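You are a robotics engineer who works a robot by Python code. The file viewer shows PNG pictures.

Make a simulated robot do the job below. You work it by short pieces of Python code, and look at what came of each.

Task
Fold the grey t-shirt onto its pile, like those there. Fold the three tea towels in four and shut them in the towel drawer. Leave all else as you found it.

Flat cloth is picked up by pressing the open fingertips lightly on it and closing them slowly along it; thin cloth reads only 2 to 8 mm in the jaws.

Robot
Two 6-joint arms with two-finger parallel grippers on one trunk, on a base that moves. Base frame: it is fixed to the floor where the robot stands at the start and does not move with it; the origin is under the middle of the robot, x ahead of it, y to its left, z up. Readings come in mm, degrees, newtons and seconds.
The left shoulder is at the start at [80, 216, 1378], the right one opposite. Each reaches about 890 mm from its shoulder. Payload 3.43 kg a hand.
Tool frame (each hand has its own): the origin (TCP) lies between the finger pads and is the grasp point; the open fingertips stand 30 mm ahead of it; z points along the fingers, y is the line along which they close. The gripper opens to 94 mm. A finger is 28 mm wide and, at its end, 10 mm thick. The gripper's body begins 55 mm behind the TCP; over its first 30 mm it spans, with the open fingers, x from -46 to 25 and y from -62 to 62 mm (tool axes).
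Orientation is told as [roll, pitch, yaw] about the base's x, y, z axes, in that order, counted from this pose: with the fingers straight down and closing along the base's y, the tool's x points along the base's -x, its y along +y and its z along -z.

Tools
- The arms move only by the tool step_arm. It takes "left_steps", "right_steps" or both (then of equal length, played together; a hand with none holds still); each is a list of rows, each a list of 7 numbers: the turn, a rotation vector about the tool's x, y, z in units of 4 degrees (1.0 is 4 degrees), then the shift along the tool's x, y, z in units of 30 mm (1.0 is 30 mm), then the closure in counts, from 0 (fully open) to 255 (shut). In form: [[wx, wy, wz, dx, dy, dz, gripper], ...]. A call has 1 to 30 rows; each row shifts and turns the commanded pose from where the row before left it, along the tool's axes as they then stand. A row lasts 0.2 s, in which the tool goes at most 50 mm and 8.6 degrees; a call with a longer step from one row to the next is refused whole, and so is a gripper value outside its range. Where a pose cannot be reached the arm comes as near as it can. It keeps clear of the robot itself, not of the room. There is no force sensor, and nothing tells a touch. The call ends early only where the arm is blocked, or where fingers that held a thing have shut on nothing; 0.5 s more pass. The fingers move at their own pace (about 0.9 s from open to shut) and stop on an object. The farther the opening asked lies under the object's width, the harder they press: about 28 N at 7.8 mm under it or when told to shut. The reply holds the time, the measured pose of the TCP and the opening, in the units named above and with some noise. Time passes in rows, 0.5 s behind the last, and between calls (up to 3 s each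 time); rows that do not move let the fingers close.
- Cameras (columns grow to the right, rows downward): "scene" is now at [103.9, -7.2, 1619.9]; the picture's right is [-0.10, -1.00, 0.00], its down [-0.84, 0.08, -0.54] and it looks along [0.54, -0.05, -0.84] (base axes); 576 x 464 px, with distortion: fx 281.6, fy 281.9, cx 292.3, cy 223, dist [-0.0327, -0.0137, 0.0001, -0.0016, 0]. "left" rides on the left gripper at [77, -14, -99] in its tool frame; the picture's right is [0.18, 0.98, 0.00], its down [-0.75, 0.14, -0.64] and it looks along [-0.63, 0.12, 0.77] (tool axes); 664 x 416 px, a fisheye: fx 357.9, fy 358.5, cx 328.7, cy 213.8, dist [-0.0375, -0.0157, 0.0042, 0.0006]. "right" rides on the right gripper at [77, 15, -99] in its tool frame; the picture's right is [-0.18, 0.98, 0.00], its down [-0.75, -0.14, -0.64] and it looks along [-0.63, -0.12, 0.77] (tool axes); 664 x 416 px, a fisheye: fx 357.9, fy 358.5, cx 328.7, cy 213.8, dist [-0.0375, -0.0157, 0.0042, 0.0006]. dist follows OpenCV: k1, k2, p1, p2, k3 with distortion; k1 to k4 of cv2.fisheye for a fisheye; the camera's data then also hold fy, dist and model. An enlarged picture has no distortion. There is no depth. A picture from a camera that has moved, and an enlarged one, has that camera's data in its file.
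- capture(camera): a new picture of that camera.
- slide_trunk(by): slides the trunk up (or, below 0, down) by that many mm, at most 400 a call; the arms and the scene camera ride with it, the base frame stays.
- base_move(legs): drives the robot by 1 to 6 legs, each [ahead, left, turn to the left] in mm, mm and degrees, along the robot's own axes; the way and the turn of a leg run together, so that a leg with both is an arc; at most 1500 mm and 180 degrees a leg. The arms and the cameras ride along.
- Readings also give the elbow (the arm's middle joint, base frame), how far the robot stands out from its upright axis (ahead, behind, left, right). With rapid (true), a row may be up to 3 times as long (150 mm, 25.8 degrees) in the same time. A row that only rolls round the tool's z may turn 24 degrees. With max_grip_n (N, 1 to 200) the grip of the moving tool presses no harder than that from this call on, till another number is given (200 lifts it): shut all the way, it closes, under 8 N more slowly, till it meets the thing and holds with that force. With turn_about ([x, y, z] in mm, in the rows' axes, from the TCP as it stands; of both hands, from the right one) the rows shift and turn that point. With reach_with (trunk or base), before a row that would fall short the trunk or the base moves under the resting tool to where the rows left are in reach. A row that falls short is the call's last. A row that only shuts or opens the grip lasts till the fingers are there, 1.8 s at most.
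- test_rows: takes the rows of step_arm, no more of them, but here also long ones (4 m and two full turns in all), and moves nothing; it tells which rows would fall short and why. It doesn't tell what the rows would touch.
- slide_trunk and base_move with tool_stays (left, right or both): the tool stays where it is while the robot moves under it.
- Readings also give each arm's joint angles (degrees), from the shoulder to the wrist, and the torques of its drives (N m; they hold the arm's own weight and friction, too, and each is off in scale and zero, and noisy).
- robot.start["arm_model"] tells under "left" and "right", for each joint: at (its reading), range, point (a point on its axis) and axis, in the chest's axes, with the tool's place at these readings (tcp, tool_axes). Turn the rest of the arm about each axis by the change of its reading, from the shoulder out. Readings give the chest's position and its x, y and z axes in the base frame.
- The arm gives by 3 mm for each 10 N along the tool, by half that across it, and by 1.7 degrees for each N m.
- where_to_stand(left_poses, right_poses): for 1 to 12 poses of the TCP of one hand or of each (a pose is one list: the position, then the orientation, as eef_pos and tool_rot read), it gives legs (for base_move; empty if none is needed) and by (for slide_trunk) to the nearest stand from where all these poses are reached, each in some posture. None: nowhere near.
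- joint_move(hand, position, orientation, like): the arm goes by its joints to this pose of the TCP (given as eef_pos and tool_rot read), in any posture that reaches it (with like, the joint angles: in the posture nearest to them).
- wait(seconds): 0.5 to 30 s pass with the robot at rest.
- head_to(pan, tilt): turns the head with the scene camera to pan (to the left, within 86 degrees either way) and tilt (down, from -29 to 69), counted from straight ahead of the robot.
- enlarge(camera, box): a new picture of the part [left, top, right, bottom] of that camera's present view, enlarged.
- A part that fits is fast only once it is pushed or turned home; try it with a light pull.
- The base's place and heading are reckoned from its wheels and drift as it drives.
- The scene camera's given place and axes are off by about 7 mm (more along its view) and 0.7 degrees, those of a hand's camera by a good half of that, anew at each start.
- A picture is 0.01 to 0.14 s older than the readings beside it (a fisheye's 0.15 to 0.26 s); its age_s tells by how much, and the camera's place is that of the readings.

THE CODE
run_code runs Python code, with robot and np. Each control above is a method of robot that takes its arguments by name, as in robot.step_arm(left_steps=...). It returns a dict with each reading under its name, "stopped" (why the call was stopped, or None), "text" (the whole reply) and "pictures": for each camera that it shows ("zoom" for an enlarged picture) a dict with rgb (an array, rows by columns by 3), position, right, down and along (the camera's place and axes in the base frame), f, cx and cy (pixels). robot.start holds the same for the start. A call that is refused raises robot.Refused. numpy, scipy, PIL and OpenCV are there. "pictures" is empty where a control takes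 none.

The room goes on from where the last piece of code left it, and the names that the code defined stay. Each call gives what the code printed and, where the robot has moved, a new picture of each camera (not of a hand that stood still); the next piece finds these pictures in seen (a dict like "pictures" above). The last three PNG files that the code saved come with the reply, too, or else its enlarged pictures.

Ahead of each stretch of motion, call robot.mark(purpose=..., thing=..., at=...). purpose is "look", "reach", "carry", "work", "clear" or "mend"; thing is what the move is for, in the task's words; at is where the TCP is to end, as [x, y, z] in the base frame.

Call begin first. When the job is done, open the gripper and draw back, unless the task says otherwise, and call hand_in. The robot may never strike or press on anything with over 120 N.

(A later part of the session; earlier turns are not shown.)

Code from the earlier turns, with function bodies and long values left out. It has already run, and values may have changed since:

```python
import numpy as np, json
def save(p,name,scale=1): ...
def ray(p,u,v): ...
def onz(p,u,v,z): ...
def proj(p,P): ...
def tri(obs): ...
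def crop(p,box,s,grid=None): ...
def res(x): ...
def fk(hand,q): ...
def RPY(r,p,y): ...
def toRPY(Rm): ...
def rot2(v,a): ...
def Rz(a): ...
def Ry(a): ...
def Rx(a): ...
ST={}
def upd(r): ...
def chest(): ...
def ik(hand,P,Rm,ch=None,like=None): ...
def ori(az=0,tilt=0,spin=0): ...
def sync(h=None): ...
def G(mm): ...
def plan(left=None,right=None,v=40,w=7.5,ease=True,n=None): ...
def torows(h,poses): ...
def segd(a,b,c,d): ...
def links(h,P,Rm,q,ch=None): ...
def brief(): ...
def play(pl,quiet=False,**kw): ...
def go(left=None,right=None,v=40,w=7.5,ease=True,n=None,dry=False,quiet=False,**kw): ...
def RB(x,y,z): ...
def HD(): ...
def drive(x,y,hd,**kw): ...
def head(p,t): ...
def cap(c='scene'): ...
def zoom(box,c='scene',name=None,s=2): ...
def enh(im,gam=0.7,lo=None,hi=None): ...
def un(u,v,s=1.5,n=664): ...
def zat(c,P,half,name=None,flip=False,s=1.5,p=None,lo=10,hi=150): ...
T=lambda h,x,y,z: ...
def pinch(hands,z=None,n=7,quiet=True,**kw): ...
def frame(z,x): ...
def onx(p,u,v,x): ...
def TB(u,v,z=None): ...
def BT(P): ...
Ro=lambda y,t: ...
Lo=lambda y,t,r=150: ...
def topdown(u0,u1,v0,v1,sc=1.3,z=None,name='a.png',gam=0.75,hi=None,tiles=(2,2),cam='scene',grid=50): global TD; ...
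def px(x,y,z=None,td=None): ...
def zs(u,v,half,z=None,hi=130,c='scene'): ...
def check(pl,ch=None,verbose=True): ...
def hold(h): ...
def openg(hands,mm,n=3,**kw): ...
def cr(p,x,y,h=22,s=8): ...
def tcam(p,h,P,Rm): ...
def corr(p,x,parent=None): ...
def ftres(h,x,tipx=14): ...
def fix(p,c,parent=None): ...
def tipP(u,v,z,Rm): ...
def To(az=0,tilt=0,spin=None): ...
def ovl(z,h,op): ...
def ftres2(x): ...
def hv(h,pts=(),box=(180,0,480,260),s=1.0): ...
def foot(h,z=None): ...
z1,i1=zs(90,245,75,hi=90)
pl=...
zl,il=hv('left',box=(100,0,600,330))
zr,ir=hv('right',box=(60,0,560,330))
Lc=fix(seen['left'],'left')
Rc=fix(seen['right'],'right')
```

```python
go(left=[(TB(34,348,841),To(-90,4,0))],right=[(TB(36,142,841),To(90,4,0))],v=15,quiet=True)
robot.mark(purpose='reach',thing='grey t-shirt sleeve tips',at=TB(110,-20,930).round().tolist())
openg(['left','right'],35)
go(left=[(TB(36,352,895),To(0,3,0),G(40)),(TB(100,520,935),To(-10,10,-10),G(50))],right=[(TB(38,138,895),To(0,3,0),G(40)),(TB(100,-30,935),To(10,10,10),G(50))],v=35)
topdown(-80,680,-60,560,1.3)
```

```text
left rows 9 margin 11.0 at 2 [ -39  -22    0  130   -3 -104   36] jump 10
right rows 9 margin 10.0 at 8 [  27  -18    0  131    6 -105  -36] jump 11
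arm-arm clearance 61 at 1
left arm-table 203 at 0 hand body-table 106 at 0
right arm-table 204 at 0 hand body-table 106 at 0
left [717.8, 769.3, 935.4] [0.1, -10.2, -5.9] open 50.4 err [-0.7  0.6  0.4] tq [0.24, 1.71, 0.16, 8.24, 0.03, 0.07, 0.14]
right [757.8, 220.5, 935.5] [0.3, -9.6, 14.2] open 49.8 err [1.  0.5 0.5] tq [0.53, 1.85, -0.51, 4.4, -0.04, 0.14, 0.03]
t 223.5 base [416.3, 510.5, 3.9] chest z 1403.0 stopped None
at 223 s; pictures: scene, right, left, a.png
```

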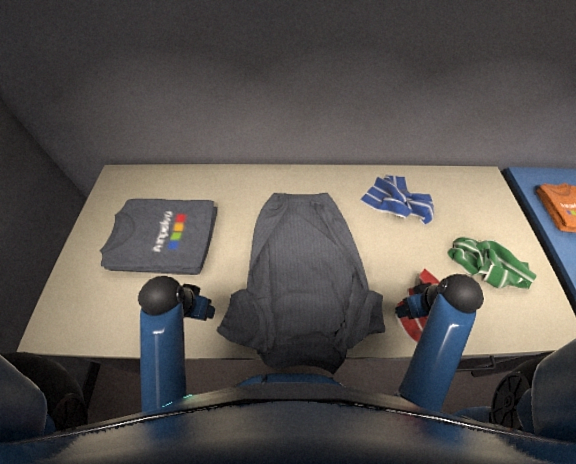

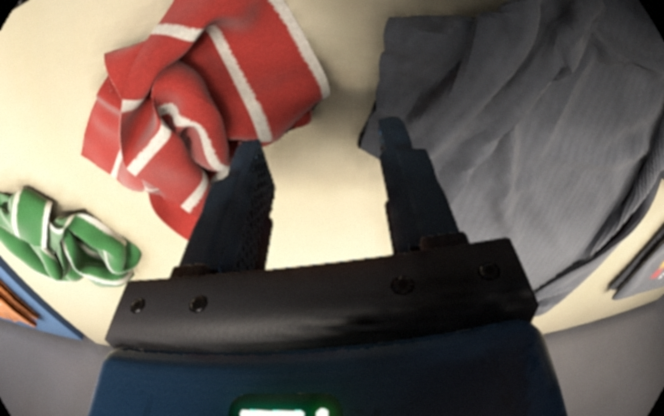

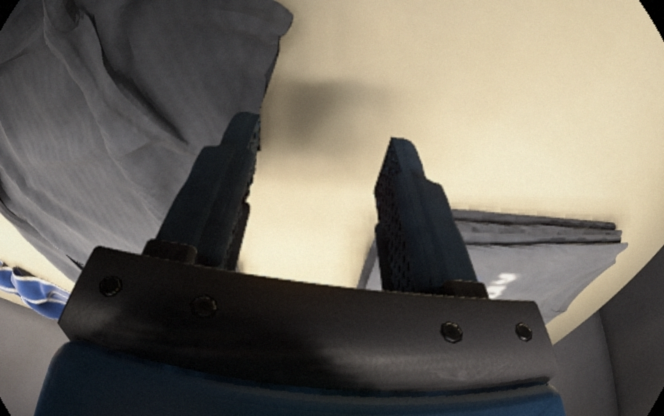

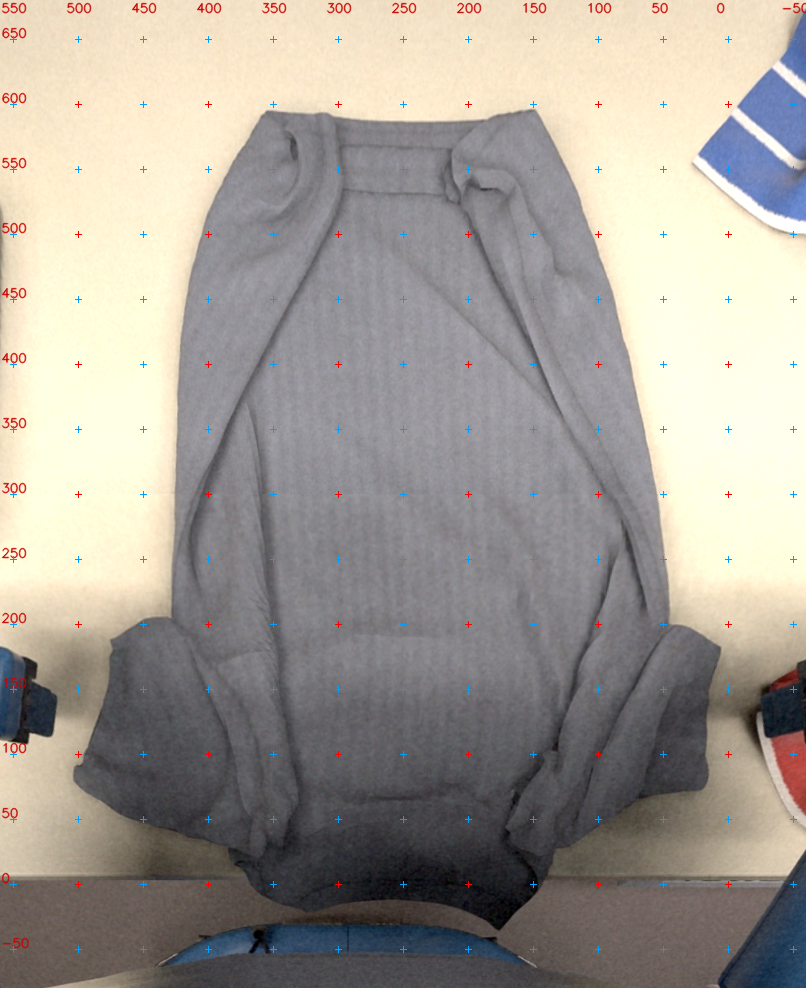

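```python
robot.mark(purpose='reach',thing='grey t-shirt sleeves',at=TB(158,22,831).round().tolist())
go(left=[(TB(152,470,875),To(0,2,8),G(48)),(TB(158,465,830.5),To(0,0,8))],right=[(TB(150,18,875),To(0,2,0),G(48)),(TB(155,24,830.5),To(0,0,0))],v=28)
zl,il=hv('left'); zr,ir=hv('right'); save(np.hstack([il,ir]),'a.png',0.7)
```

```text
left rows 7 margin 11.9 at 2 [  -4  -15    0  123    0 -103    4] jump 8
right rows 7 margin 10.2 at 0 [  25  -17    0  130    5 -105  -32] jump 7
arm-arm clearance 291 at 6
left arm-table 180 at 6 hand body-table 85 at 6
right arm-table 180 at 6 hand body-table 85 at 6
left [780.6, 718.1, 832.3] [-0.1, -0.1, 12.3] open 47.6 err [0.4 0.2 1.8] tq [1.08, 4.72, -0.02, 7.06, -0.03, -0.01, 0.1]
right [808.5, 278.5, 833.1] [0.3, -0.1, 4.2] open 47.9 err [0.6 0.7 2.6] tq [0.78, 2.77, -0.44, 3.06, -0.19, -0.01, 0.0]
t 225.6 base [416.3, 510.5, 3.9] chest z 1403.0 stopped None
at 226 s; pictures: scene, right, left, a.png
```

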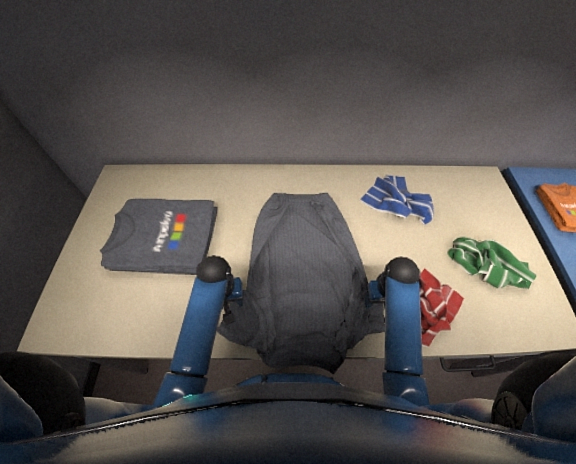

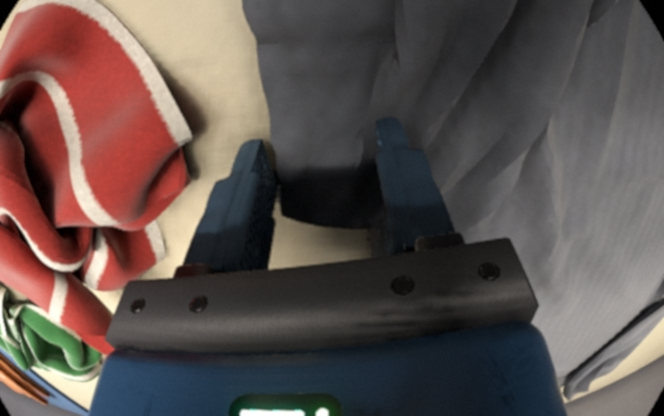

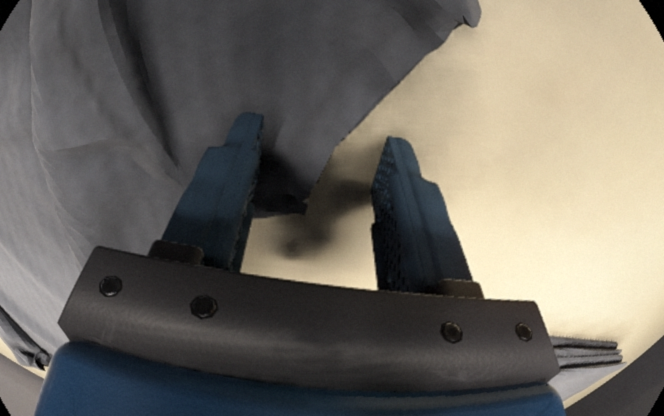

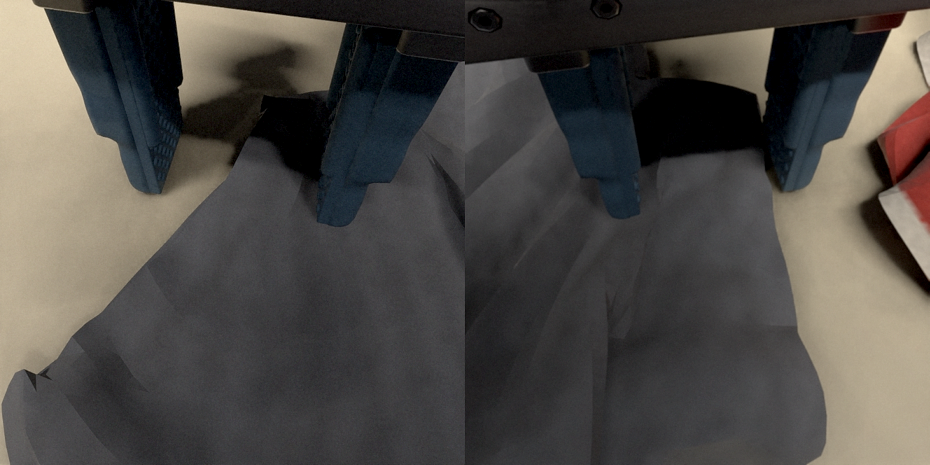

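```python
pinch(['left','right'],n=7)
robot.mark(purpose='work',thing='grey t-shirt: fold the left sleeve over',at=TB(172,245,855).round().tolist())
if min(ST['left_opening'],ST['right_opening'])>1.5:
    go(left=[(TB(160,455,905),To(0,6,5)),(TB(165,385,962),To(0,16,0)),(TB(170,300,935),To(30,12,0)),(TB(172,248,860),To(90,10,0))],
       right=[(TB(155,22,845),),(TB(155,18,855),),(TB(155,16,855),),(TB(155,16,855),)],v=22)
topdown(-80,680,-60,560,1.1)
```

```text
pinch [('left', 3.6, [780.6, 717.9, 832.3]), ('right', 4.2, [808.5, 279.3, 833.3])]
left rows 18 margin 5.7 at 13 [ -41    4    0  106  -11 -109   37] jump 6
right rows 18 margin 14.7 at 12 [  10   -9    0  109    0 -100  -11] jump 1
arm-arm clearance 70 at 17
left arm-table 187 at 0 hand body-table 94 at 0
right arm-table 182 at 0 hand body-table 87 at 0
left [809.4, 502.8, 861.5] [9.8, -0.3, 4.1] open 3.6 err [0.1 0.4 1.5] tq [0.77, 12.22, 0.07, 7.91, -0.04, -0.27, 0.03]
right [809.3, 270.4, 855.6] [-0.2, 0.1, 4.0] open 4.2 err [0.8 0.6 0.6] tq [1.04, 4.24, -0.78, 4.13, -0.12, 0.03, 0.03]
t 238.4 base [416.3, 510.5, 3.9] chest z 1403.0 stopped None
at 239 s; pictures: scene, right, left, a.png
```

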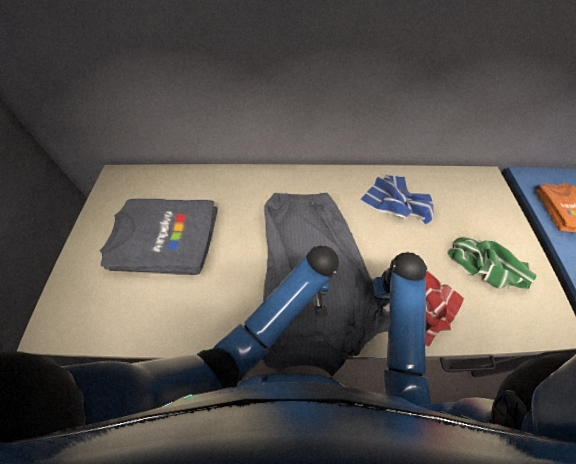

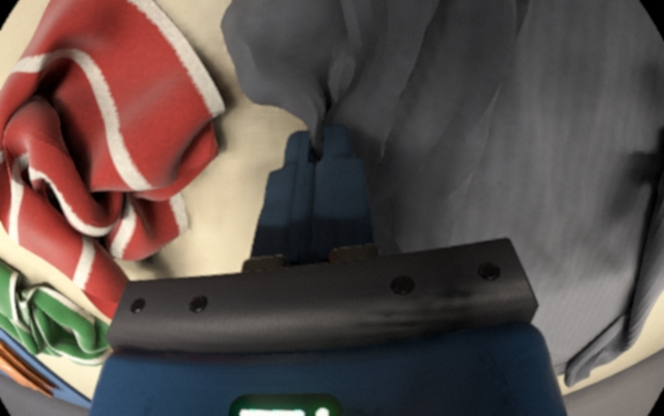

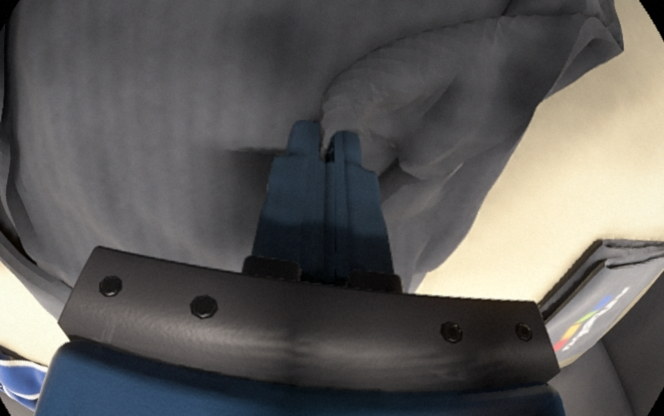

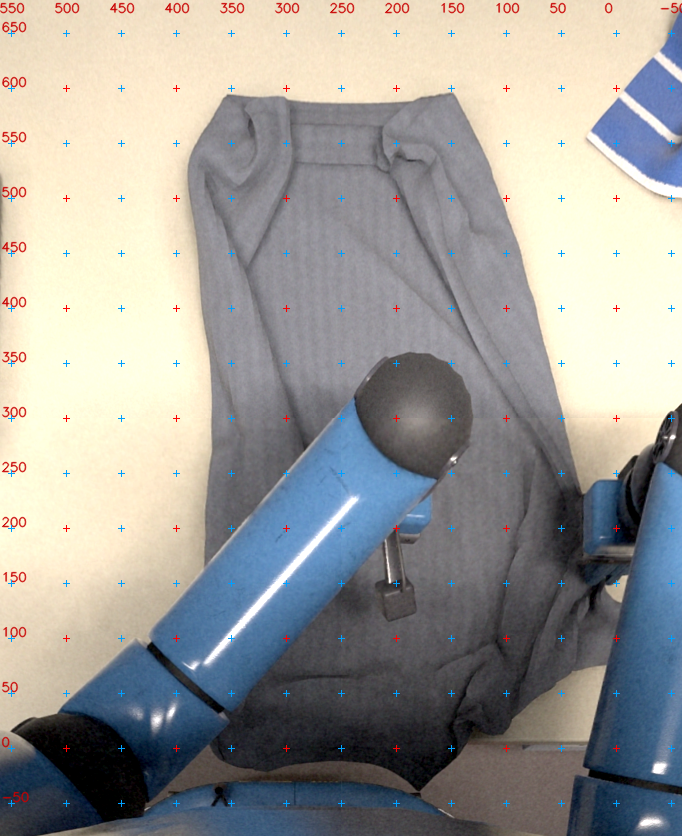

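```python
Lc=fix(seen['left'],'left')
for uv in[(622,50),(540,102),(480,210),(420,285)]: print('L',BT(onz(Lc,*uv,808)).round())
go(left=[(TB(172,246,846),)],quiet=True)
robot.mark(purpose='work',thing='grey t-shirt: fold the right sleeve over',at=TB(168,232,862).round().tolist())
openg(['left'],36)
go(left=[(TB(170,250,905),To(60,8,0),G(40)),(TB(180,400,950),To(0,16,0),G(45)),(TB(200,520,960),To(-20,20,-15),G(50)),(TB(205,540,960),To(-25,22,-20),G(50)),(TB(205,542,960),)],
   right=[(TB(155,17,858),),(TB(157,35,912),To(0,6,0)),(TB(160,105,962),To(0,16,0)),(TB(165,185,935),To(-30,12,0)),(TB(168,232,864),To(-90,10,0))],v=28)
topdown(-80,680,-60,560,1.1)
Rc=fix(cap('right'),'right')
```

```text
L [ 77. 436. 808.]
L [136. 376. 808.]
L [216. 369. 808.]
L [292. 354. 808.]
left rows 20 margin 6.1 at 2 [ -43    7    0  101   -9 -109   40] jump 9
right rows 20 margin 6.6 at 16 [ -29   -4    0  116  -10 -108   26] jump 7
arm-arm clearance 68 at 0
left arm-table 200 at 0 hand body-table 102 at 0
right arm-table 194 at 0 hand body-table 107 at 19
left [821.5, 797.9, 960.9] [-1.8, -21.9, -15.8] open 49.8 err [-0.2 -0.1  0.9] tq [0.81, 5.63, 0.15, 8.13, 0.34, 0.19, 0.08]
right [806.0, 487.0, 863.9] [-9.9, 0.3, 4.1] open 4.2 err [-0.4  0.8 -0.1] tq [1.76, 6.65, -0.52, 4.26, -0.2, -0.07, -0.05]
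t 245.4 base [416.3, 510.5, 3.9] chest z 1403.0 stopped None
at 245 s; pictures: scene, right, left, a.png
```

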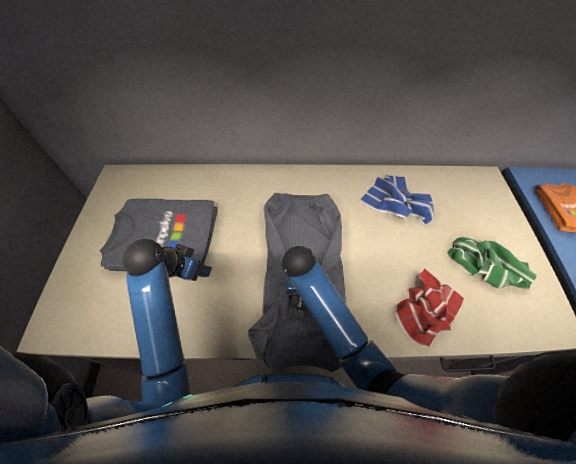

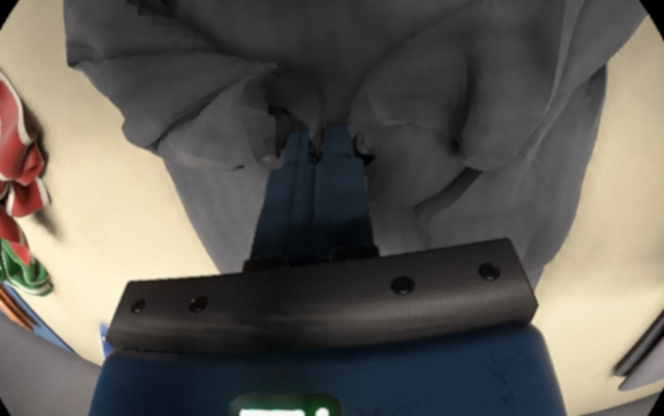

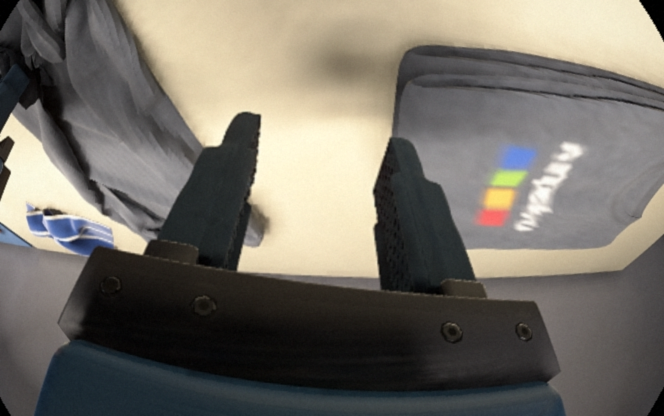

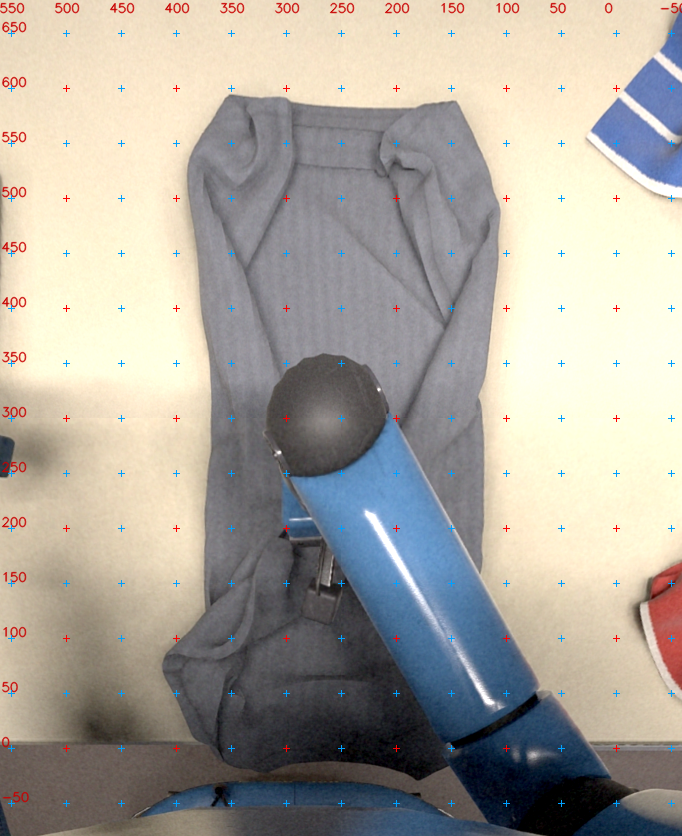

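```python
go(right=[(TB(168,215,848),)],v=15,quiet=True)
robot.mark(purpose='reach',thing='grey t-shirt sleeve corners',at=TB(80,0,935).round().tolist())
openg(['right'],36)
go(right=[(TB(166,208,905),To(-60,8,0),G(40)),(TB(110,60,945),To(10,12,10),G(48)),(TB(85,0,935),To(30,12,25),G(50))],left=[(TB(180,530,955),),(TB(120,505,945),To(-25,16,-22)),(TB(85,490,935),To(-30,12,-25))],v=35)
topdown(-80,640,20,480,1.5)
```

```text
left rows 10 margin 11.1 at 9 [   3  -26    0  136    7 -100  -26] jump 3
right rows 10 margin 6.4 at 2 [ -26   -5    0  117   -7 -109   21] jump 16
arm-arm clearance 181 at 0
left arm-table 226 at 0 hand body-table 182 at 9
right arm-table 194 at 0 hand body-table 106 at 0
left [705.5, 737.5, 936.0] [-0.8, -12.1, -20.9] open 49.8 err [-0.1 -0.2  1. ] tq [1.22, 1.02, 0.14, 8.29, 0.3, -0.03, 0.09]
right [742.0, 253.7, 937.3] [1.3, -11.8, 28.2] open 50.1 err [2.2 4.8 2.3] tq [0.7, 0.63, -0.54, 4.82, -0.01, 0.14, 0.03]
t 250.3 base [416.3, 510.5, 3.9] chest z 1403.0 stopped None
at 250 s; pictures: scene, right, left, a.png
```

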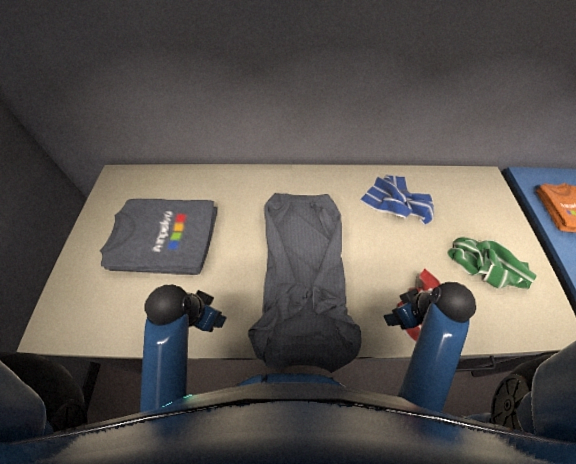

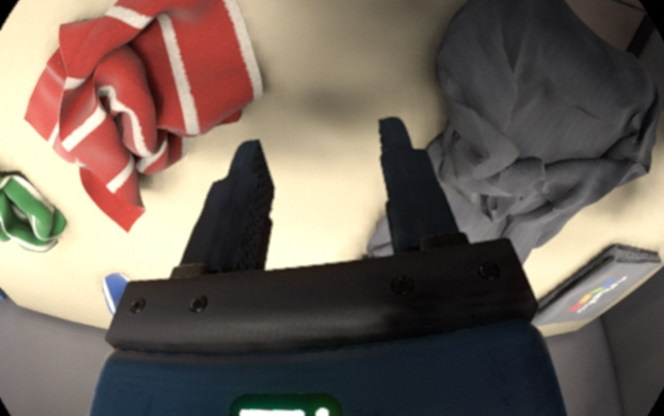

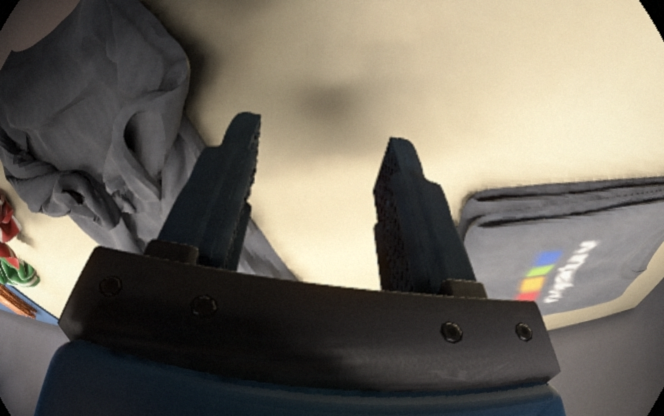

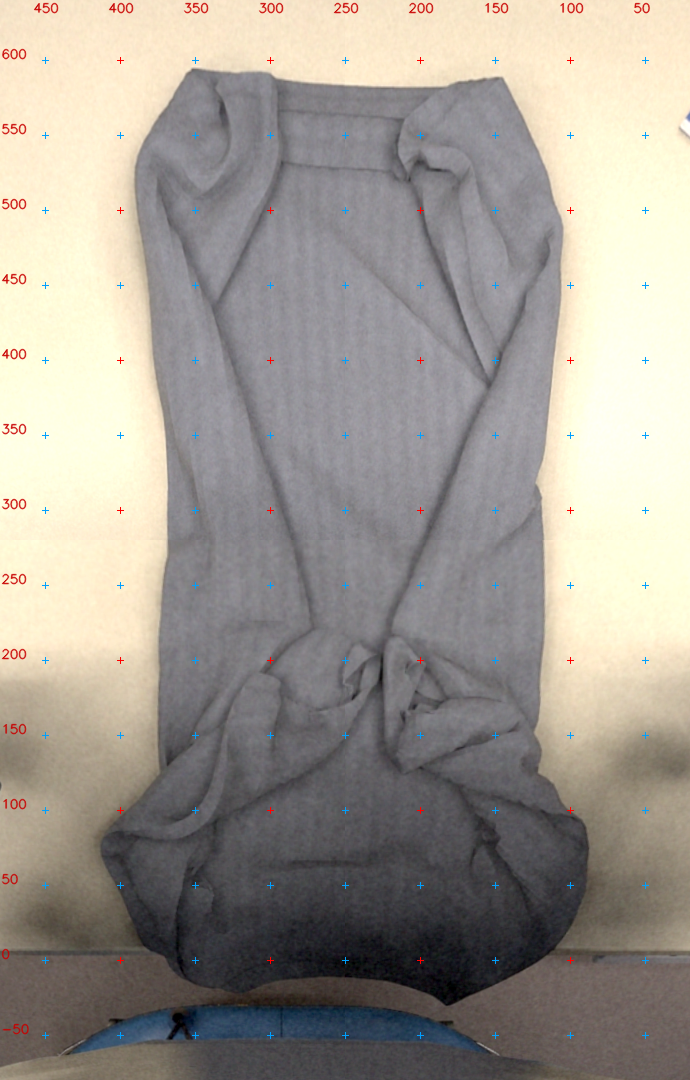

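```python
z1,i1=zs(120,250,62,hi=95,z=810); save(i1,'a.png',2)
zl,il=hv('left',box=(0,0,240,260)); zr,ir=hv('right',box=(400,0,664,270)); save(np.hstack([il,ir]),'b.png')
```

```text
at 250 s; pictures: a.png, b.png
```

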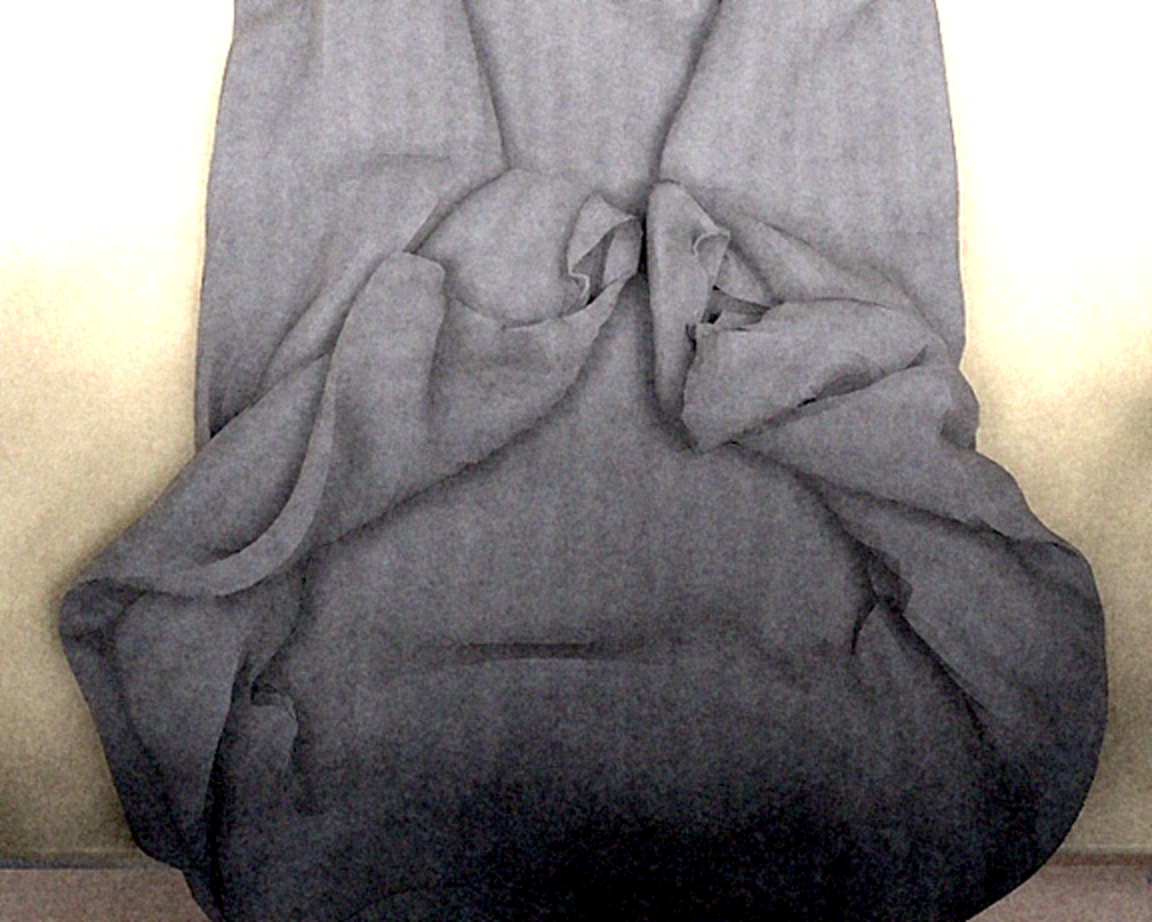

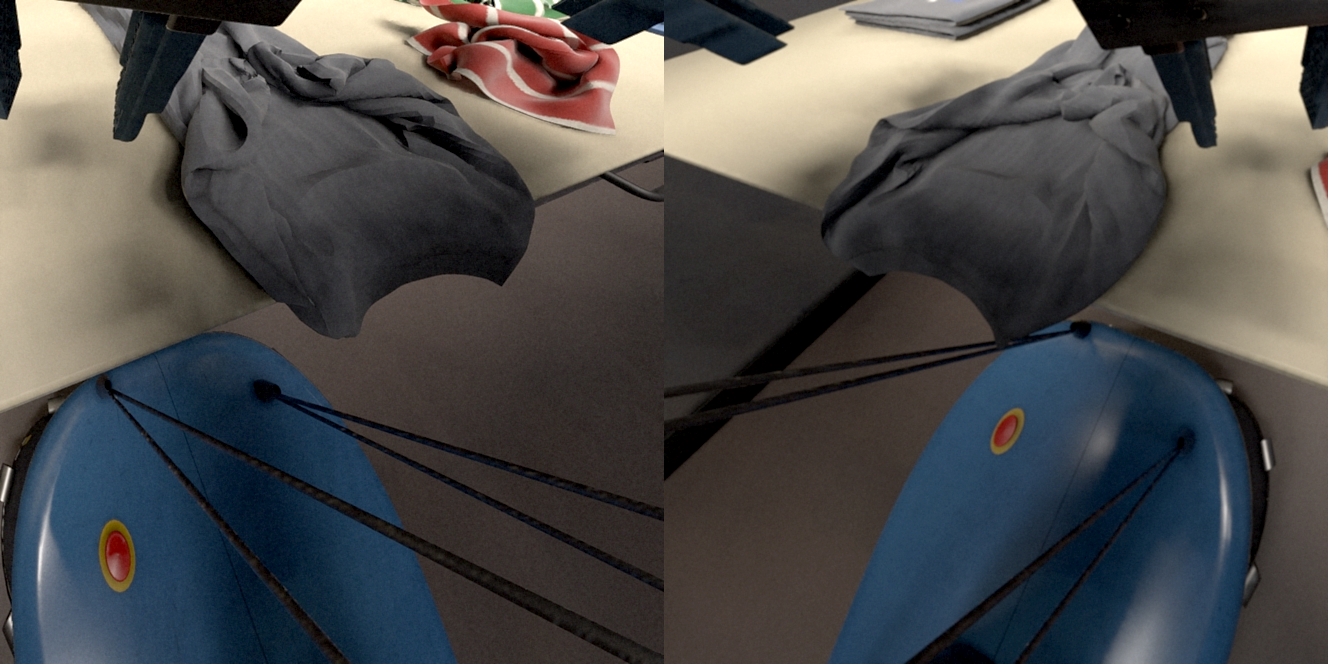

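```python
zl,il=hv('left',box=(30,140,160,250)); zr,ir=hv('right',box=(440,110,600,240)); save(enh(np.hstack([il,ir]),0.9,10,180),'b.png')
```

```text
at 250 s; pictures: b.png
```

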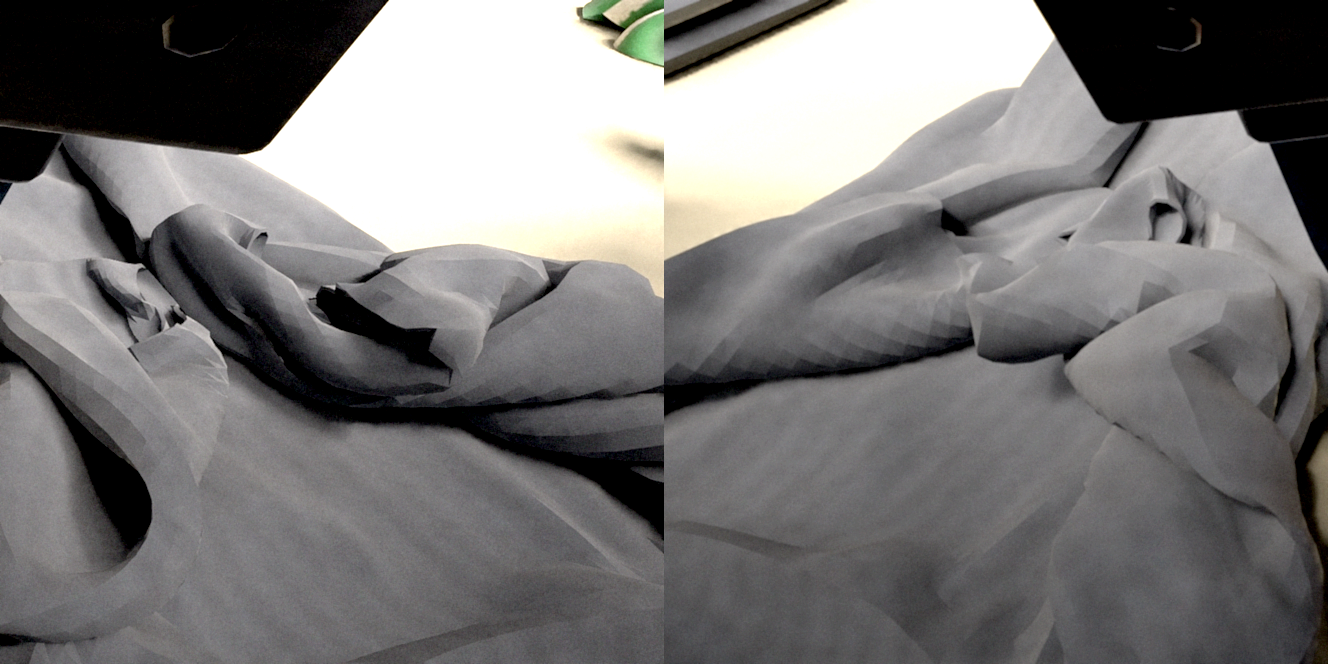

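```python
U1=lambda u,v: un(u,v,1)
for n,obs in dict(Ltip=[(z1,443/2,268/2),(zr,*U1(940-664,203))],Ltip2=[(z1,437/2,320/2),(zr,*U1(942-664,228))],Rtip=[(z1,700/2,325/2),(zl,*U1(333,285))],Rc=[(z1,684/2,415/2),(zl,*U1(435,330)),(zr,*U1(975-664,298))],Rlow=[(z1,698/2,452/2),(zl,*U1(450,385)),(zr,*U1(980-664,355))],loop=[(z1,722/2,235/2),(zl,*U1(267,235)),(zr,*U1(1165-664,203))]).items():
    X,e_=tri(obs); print(n,BT(X).round(),np.round(e_,1))
for uv in[(385,262),(345,330),(440,350),(330,420),(430,430),(310,520),(80,600),(770,310),(850,300),(930,345),(810,400)]: print(uv,BT(onz(z1,uv[0]/2,uv[1]/2,832)).round())
```

```text
Ltip [179. 293. 825.] [0.5 0.5]
Ltip2 [170. 293. 816.] [5.4 5.4]
Rtip [153. 211. 839.] [2.4 2.4]
Rc [124. 215. 846.] [3.1 3.1 2.8]
Rlow [115. 211. 833.] [3.  3.3 2. ]
loop [185. 200. 833.] [3.  3.6 1.8]
(385, 262) [178. 312. 832.]
(345, 330) [156. 324. 832.]
(440, 350) [149. 294. 832.]
(330, 420) [127. 328. 832.]
(430, 430) [124. 297. 832.]
(310, 520) [ 97. 334. 832.]
(80, 600) [ 73. 403. 832.]
(770, 310) [162. 188. 832.]
(850, 300) [165. 162. 832.]
(930, 345) [150. 137. 832.]
(810, 400) [133. 177. 832.]
at 250 s; pictures: none, as the robot has not moved
```

```python
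Rg=To(90,5,85); Pg=tipP(139,194,823,Rg)
robot.mark(purpose='reach',thing='grey t-shirt right sleeve tip',at=Pg.round().tolist())
go(right=[(TB(125,130,925),To(70,10,65),G(62)),(Pg+[0,-5,40],Rg),(Pg,Rg)],v=30,w=8)
zr,ir=hv('right'); save(ir,'b.png',1.0)
```

```text
right rows 11 margin 7.6 at 6 [ -12  -12    0  123    8 -107  -58] jump 7
arm-arm clearance 195 at 8
right arm-table 194 at 10 hand body-table 105 at 10
left [705.7, 737.7, 936.0] [-0.9, -12.1, -20.9] open 49.8 err [ 0.1 -0.   1. ] tq [0.85, 0.52, 0.05, 8.26, 0.18, 0.02, 0.11]
right [784.6, 447.5, 854.5] [0.6, -5.1, 88.5] open 62.2 err [4.3 3.9 1.6] tq [0.68, 4.03, -0.52, 4.27, -0.03, 0.02, 0.07]
t 253.2 base [416.3, 510.5, 3.9] chest z 1403.0 stopped None
at 254 s; pictures: scene, right, b.png
```

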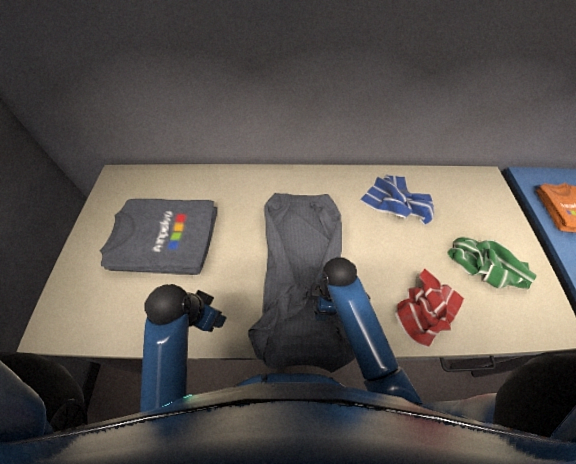

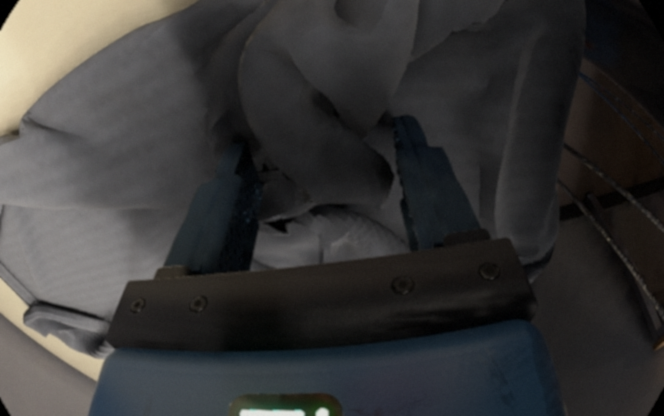

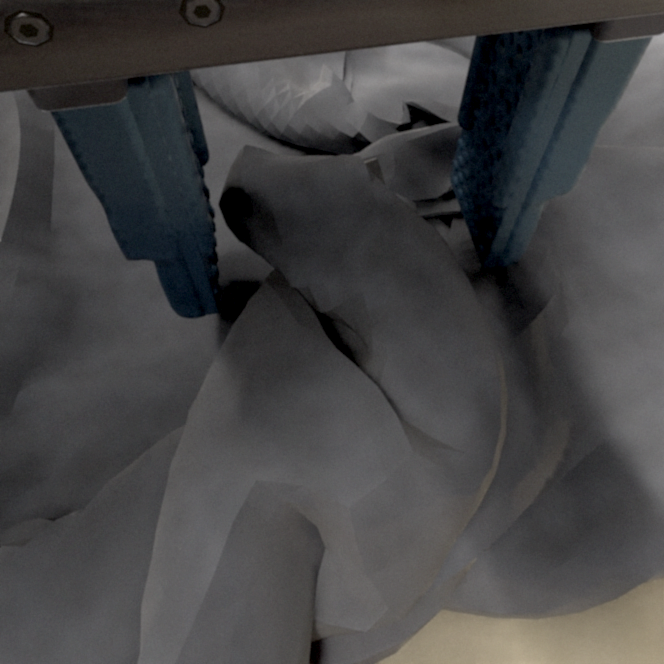

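```python
sync('right')
pinch(['right'],n=5)
Rl=To(-90,4,-5); Pl=tipP(160,309,815,Rl)
robot.mark(purpose='reach',thing='grey t-shirt left sleeve tip',at=Pl.round().tolist())
go(right=[(TB(135,170,910),To(80,8,80)),(TB(122,110,945),To(80,14,75)),(TB(120,95,945),)],left=[(TB(110,440,935),To(-30,10,-18)),(Pl+[-5,25,55],Rl,G(48)),(Pl,Rl,G(48))],v=25)
zl,il=hv('left'); zr,ir=hv('right',box=(150,0,520,300)); save(np.hstack([il,ir]),'a.png')
```

```text
pinch [('right', 6.7, [784.9, 447.5, 854.6])]
left rows 12 margin 7.8 at 6 [ -23   -7    0  119    3 -107   15] jump 8
right rows 12 margin 1.7 at 11 [   5  -14    0  129   15 -113  -74] jump 5
arm-arm clearance 126 at 11
left arm-table 189 at 11 hand body-table 95 at 11
right arm-table 198 at 0 hand body-table 115 at 0
left [793.8, 564.9, 846.4] [-3.9, -0.3, -1.0] open 47.6 err [0.9 0.4 1.5] tq [0.76, 8.19, 0.17, 8.43, 0.16, -0.17, 0.07]
right [767.8, 346.7, 944.9] [1.0, -13.7, 78.6] open 6.7 err [-0.3  0.6 -0.1] tq [1.0, 2.96, -0.42, 4.07, 0.12, 0.07, 0.08]
t 264.8 base [416.3, 510.5, 3.9] chest z 1403.0 stopped None
at 265 s; pictures: scene, right, left, a.png
```

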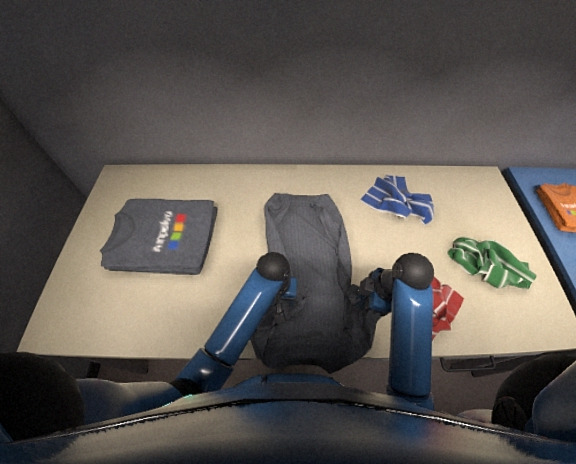

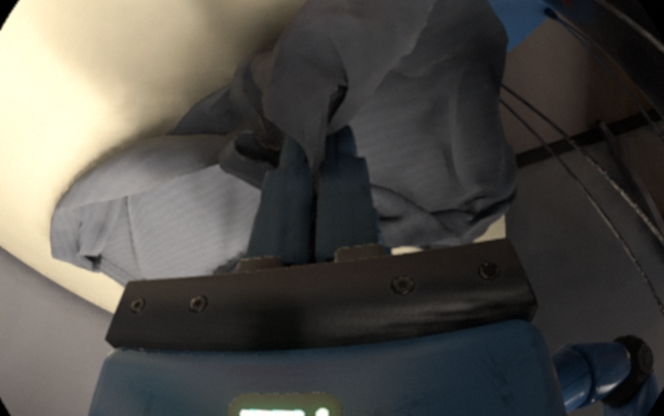

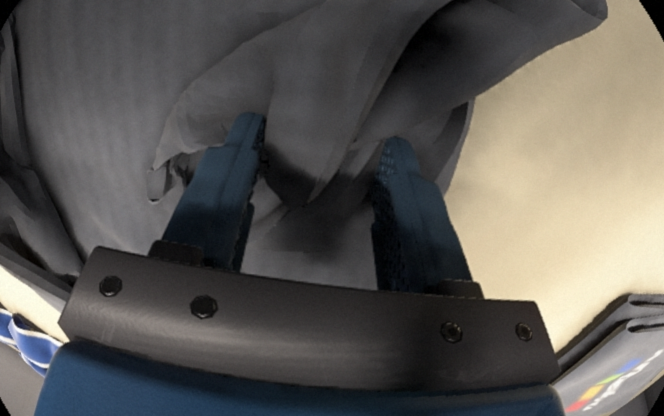

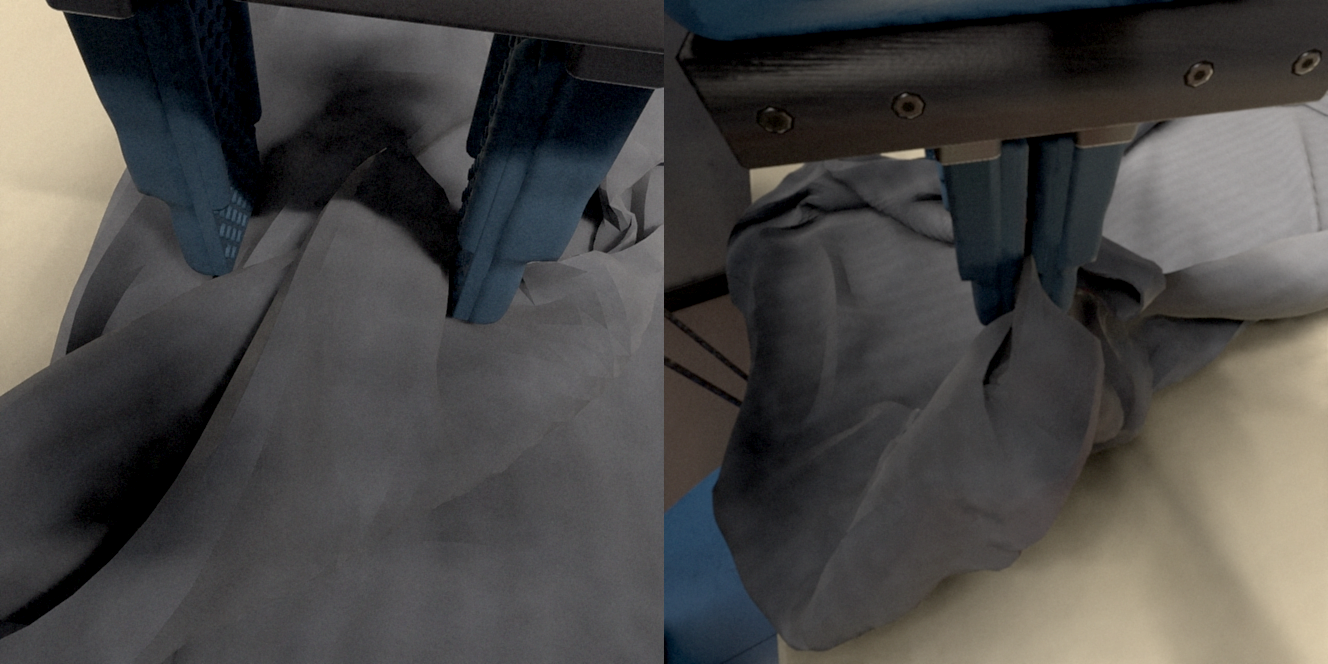

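```python
pinch(['left'],n=6)
robot.mark(purpose='work',thing='grey t-shirt: lay the left sleeve across',at=TB(130,205,858).round().tolist())
go(left=[(TB(150,315,915),To(0,6,-15)),(TB(132,255,925),To(20,10,-35)),(TB(128,205,860),To(70,10,-45))],right=[(TB(120,70,935),To(80,12,70)),(TB(118,45,915),To(75,10,65)),(TB(118,35,905),)],v=22)
z1,i1=zs(120,250,75,hi=95,z=810); zl,il=hv('left',box=(150,0,664,330)); save(i1,'a.png',1.5); save(il,'b.png',1.2)
```

```text
pinch [('left', 8.4, [793.7, 564.7, 845.9])]
left rows 12 margin 5.9 at 7 [ -49    3    0  107  -10 -109    8] jump 6
right rows 12 margin 1.6 at 1 [   7  -14    0  129   15 -113  -74] jump 2
arm-arm clearance 52 at 10
left arm-table 193 at 0 hand body-table 101 at 11
right arm-table 222 at 11 hand body-table 153 at 11
left [769.7, 456.8, 861.4] [9.1, 4.2, -40.5] open 8.1 err [1.3 0.4 1.4] tq [0.92, 10.99, 0.05, 8.28, 0.07, -0.21, 0.02]
right [769.3, 286.7, 905.7] [1.6, -9.7, 68.7] open 6.7 err [-1.   0.6  0.7] tq [0.64, 2.57, -0.66, 4.08, 0.12, -0.03, 0.04]
t 275.4 base [416.3, 510.5, 3.9] chest z 1403.0 stopped None
at 276 s; pictures: scene, right, left, a.png, b.png
```

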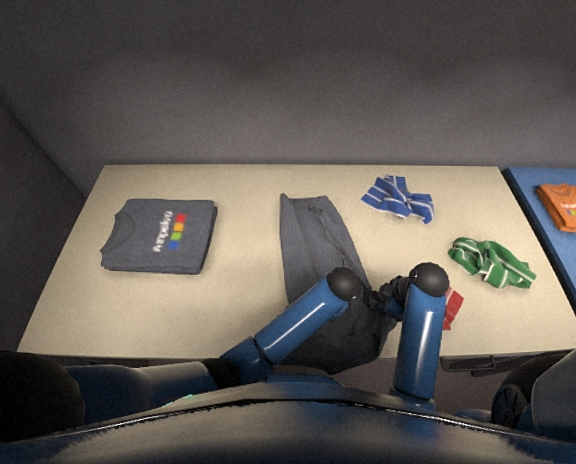

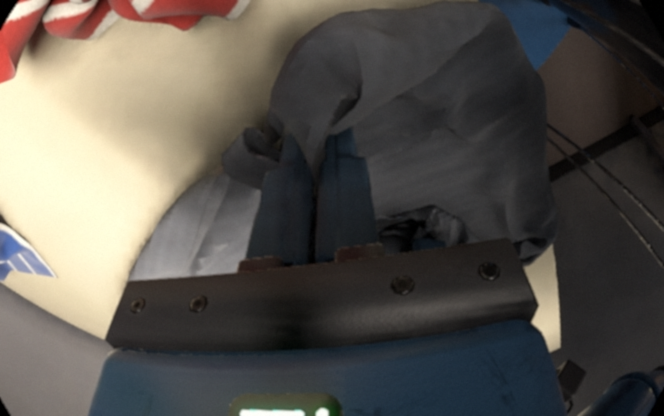

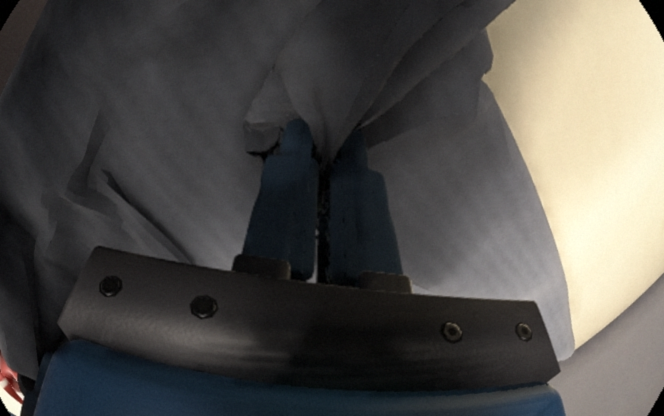

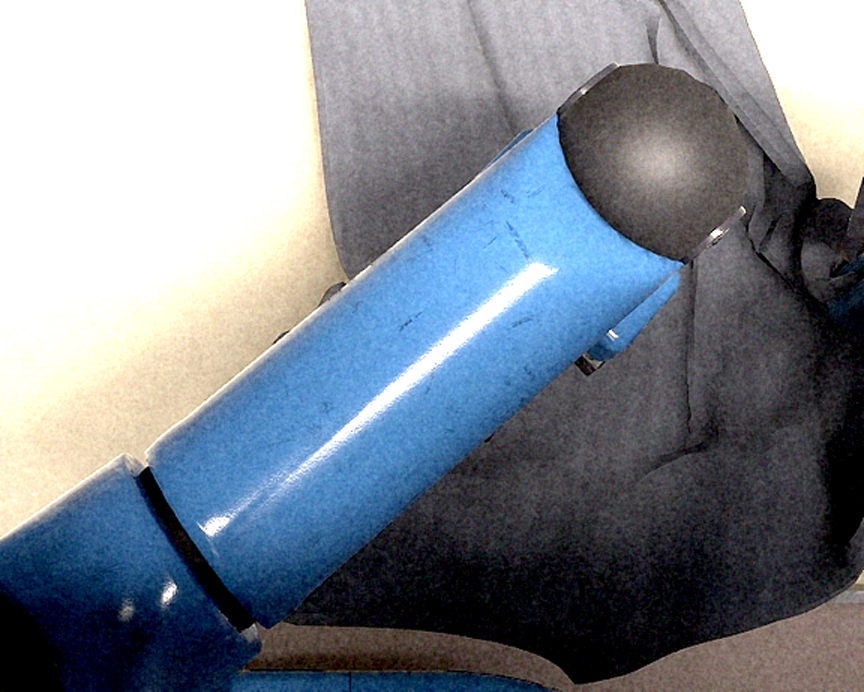

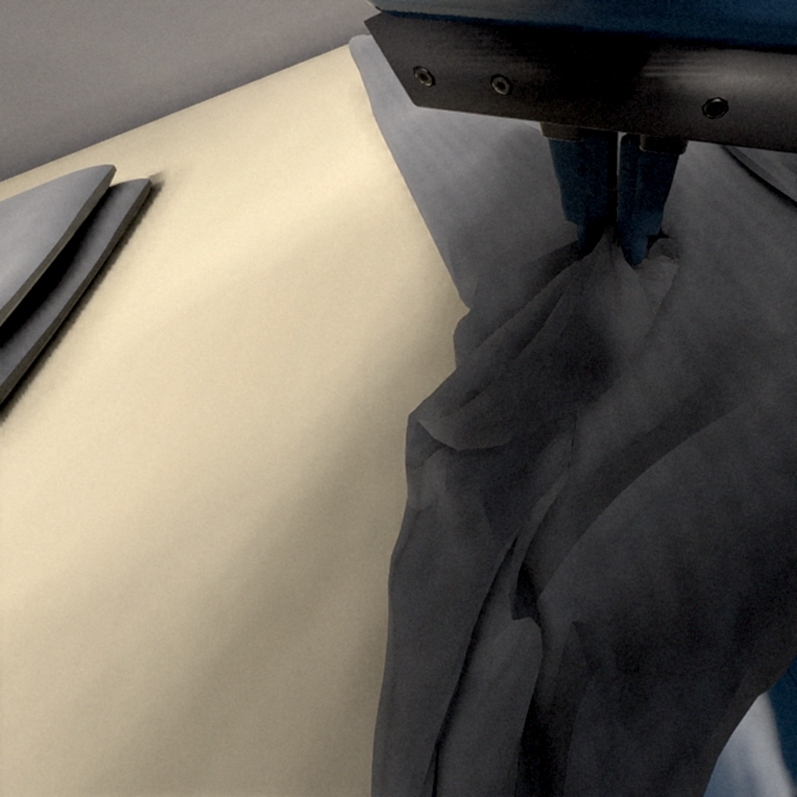

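```python
topdown(-80,640,-40,480,1.3)
Lc=fix(cap('left'),'left')
for uv in[(490,30),(483,82),(520,150),(560,260)]: print('L',BT(onz(Lc,*uv,808)).round())
```

```text
L [136. 310. 808.]
L [159. 294. 808.]
L [213. 302. 808.]
L [361. 318. 808.]
at 276 s; pictures: a.png
```

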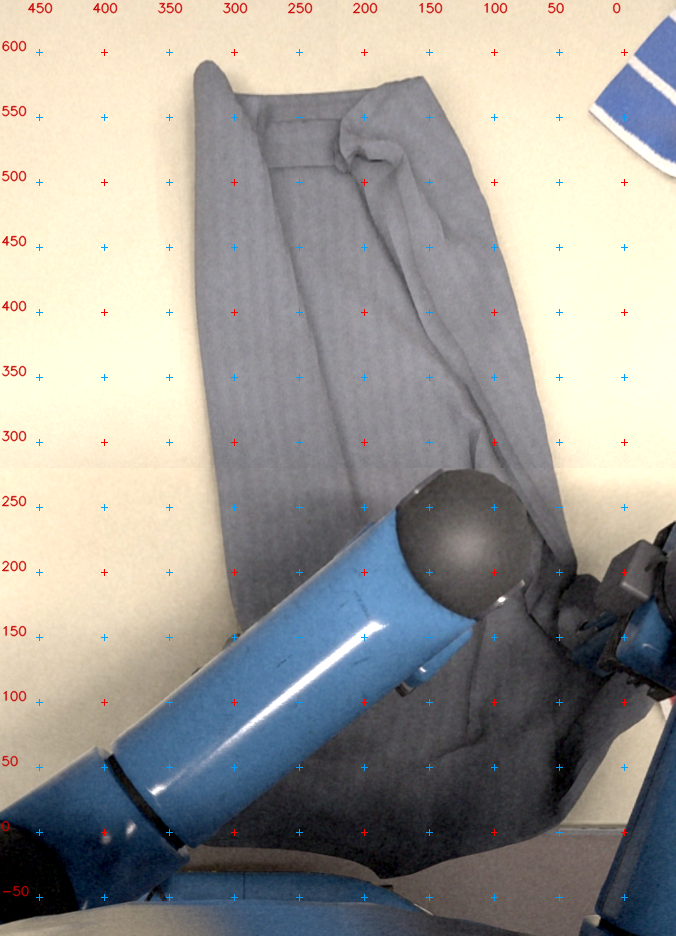

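```python
robot.mark(purpose='mend',thing='grey t-shirt: open the over-rolled left side',at=TB(150,510,860).round().tolist())
go(left=[(TB(135,270,925),To(20,10,-35)),(TB(148,390,945),To(0,12,-15)),(TB(150,480,905),To(-40,10,-20)),(TB(150,520,862),To(-70,10,-25))],
   right=[(TB(120,35,905),),(TB(125,25,905),),(TB(135,10,890),),(TB(145,0,870),To(80,12,70))],v=25)
topdown(-80,640,-60,620,1.2)
```

```text
left rows 17 margin 6.7 at 3 [ -47    1    0  110  -10 -108    7] jump 7
right rows 17 margin 6.4 at 9 [  17  -13    0  121   11 -109  -79] jump 3
arm-arm clearance 54 at 0
left arm-table 199 at 16 hand body-table 105 at 16
right arm-table 199 at 16 hand body-table 116 at 16
left [768.6, 772.2, 862.8] [-7.2, -7.4, -20.4] open 5.9 err [0.2 0.  0.8] tq [0.73, 4.4, 0.03, 8.63, -0.08, -0.03, 0.1]
right [798.4, 253.5, 870.6] [2.0, -11.6, 73.6] open 6.7 err [-1.2  0.4  0.6] tq [0.79, 5.03, -0.58, 4.35, -0.08, 0.11, 0.06]
t 279.6 base [416.3, 510.5, 3.9] chest z 1403.0 stopped None
at 282 s; pictures: scene, right, left, a.png
```

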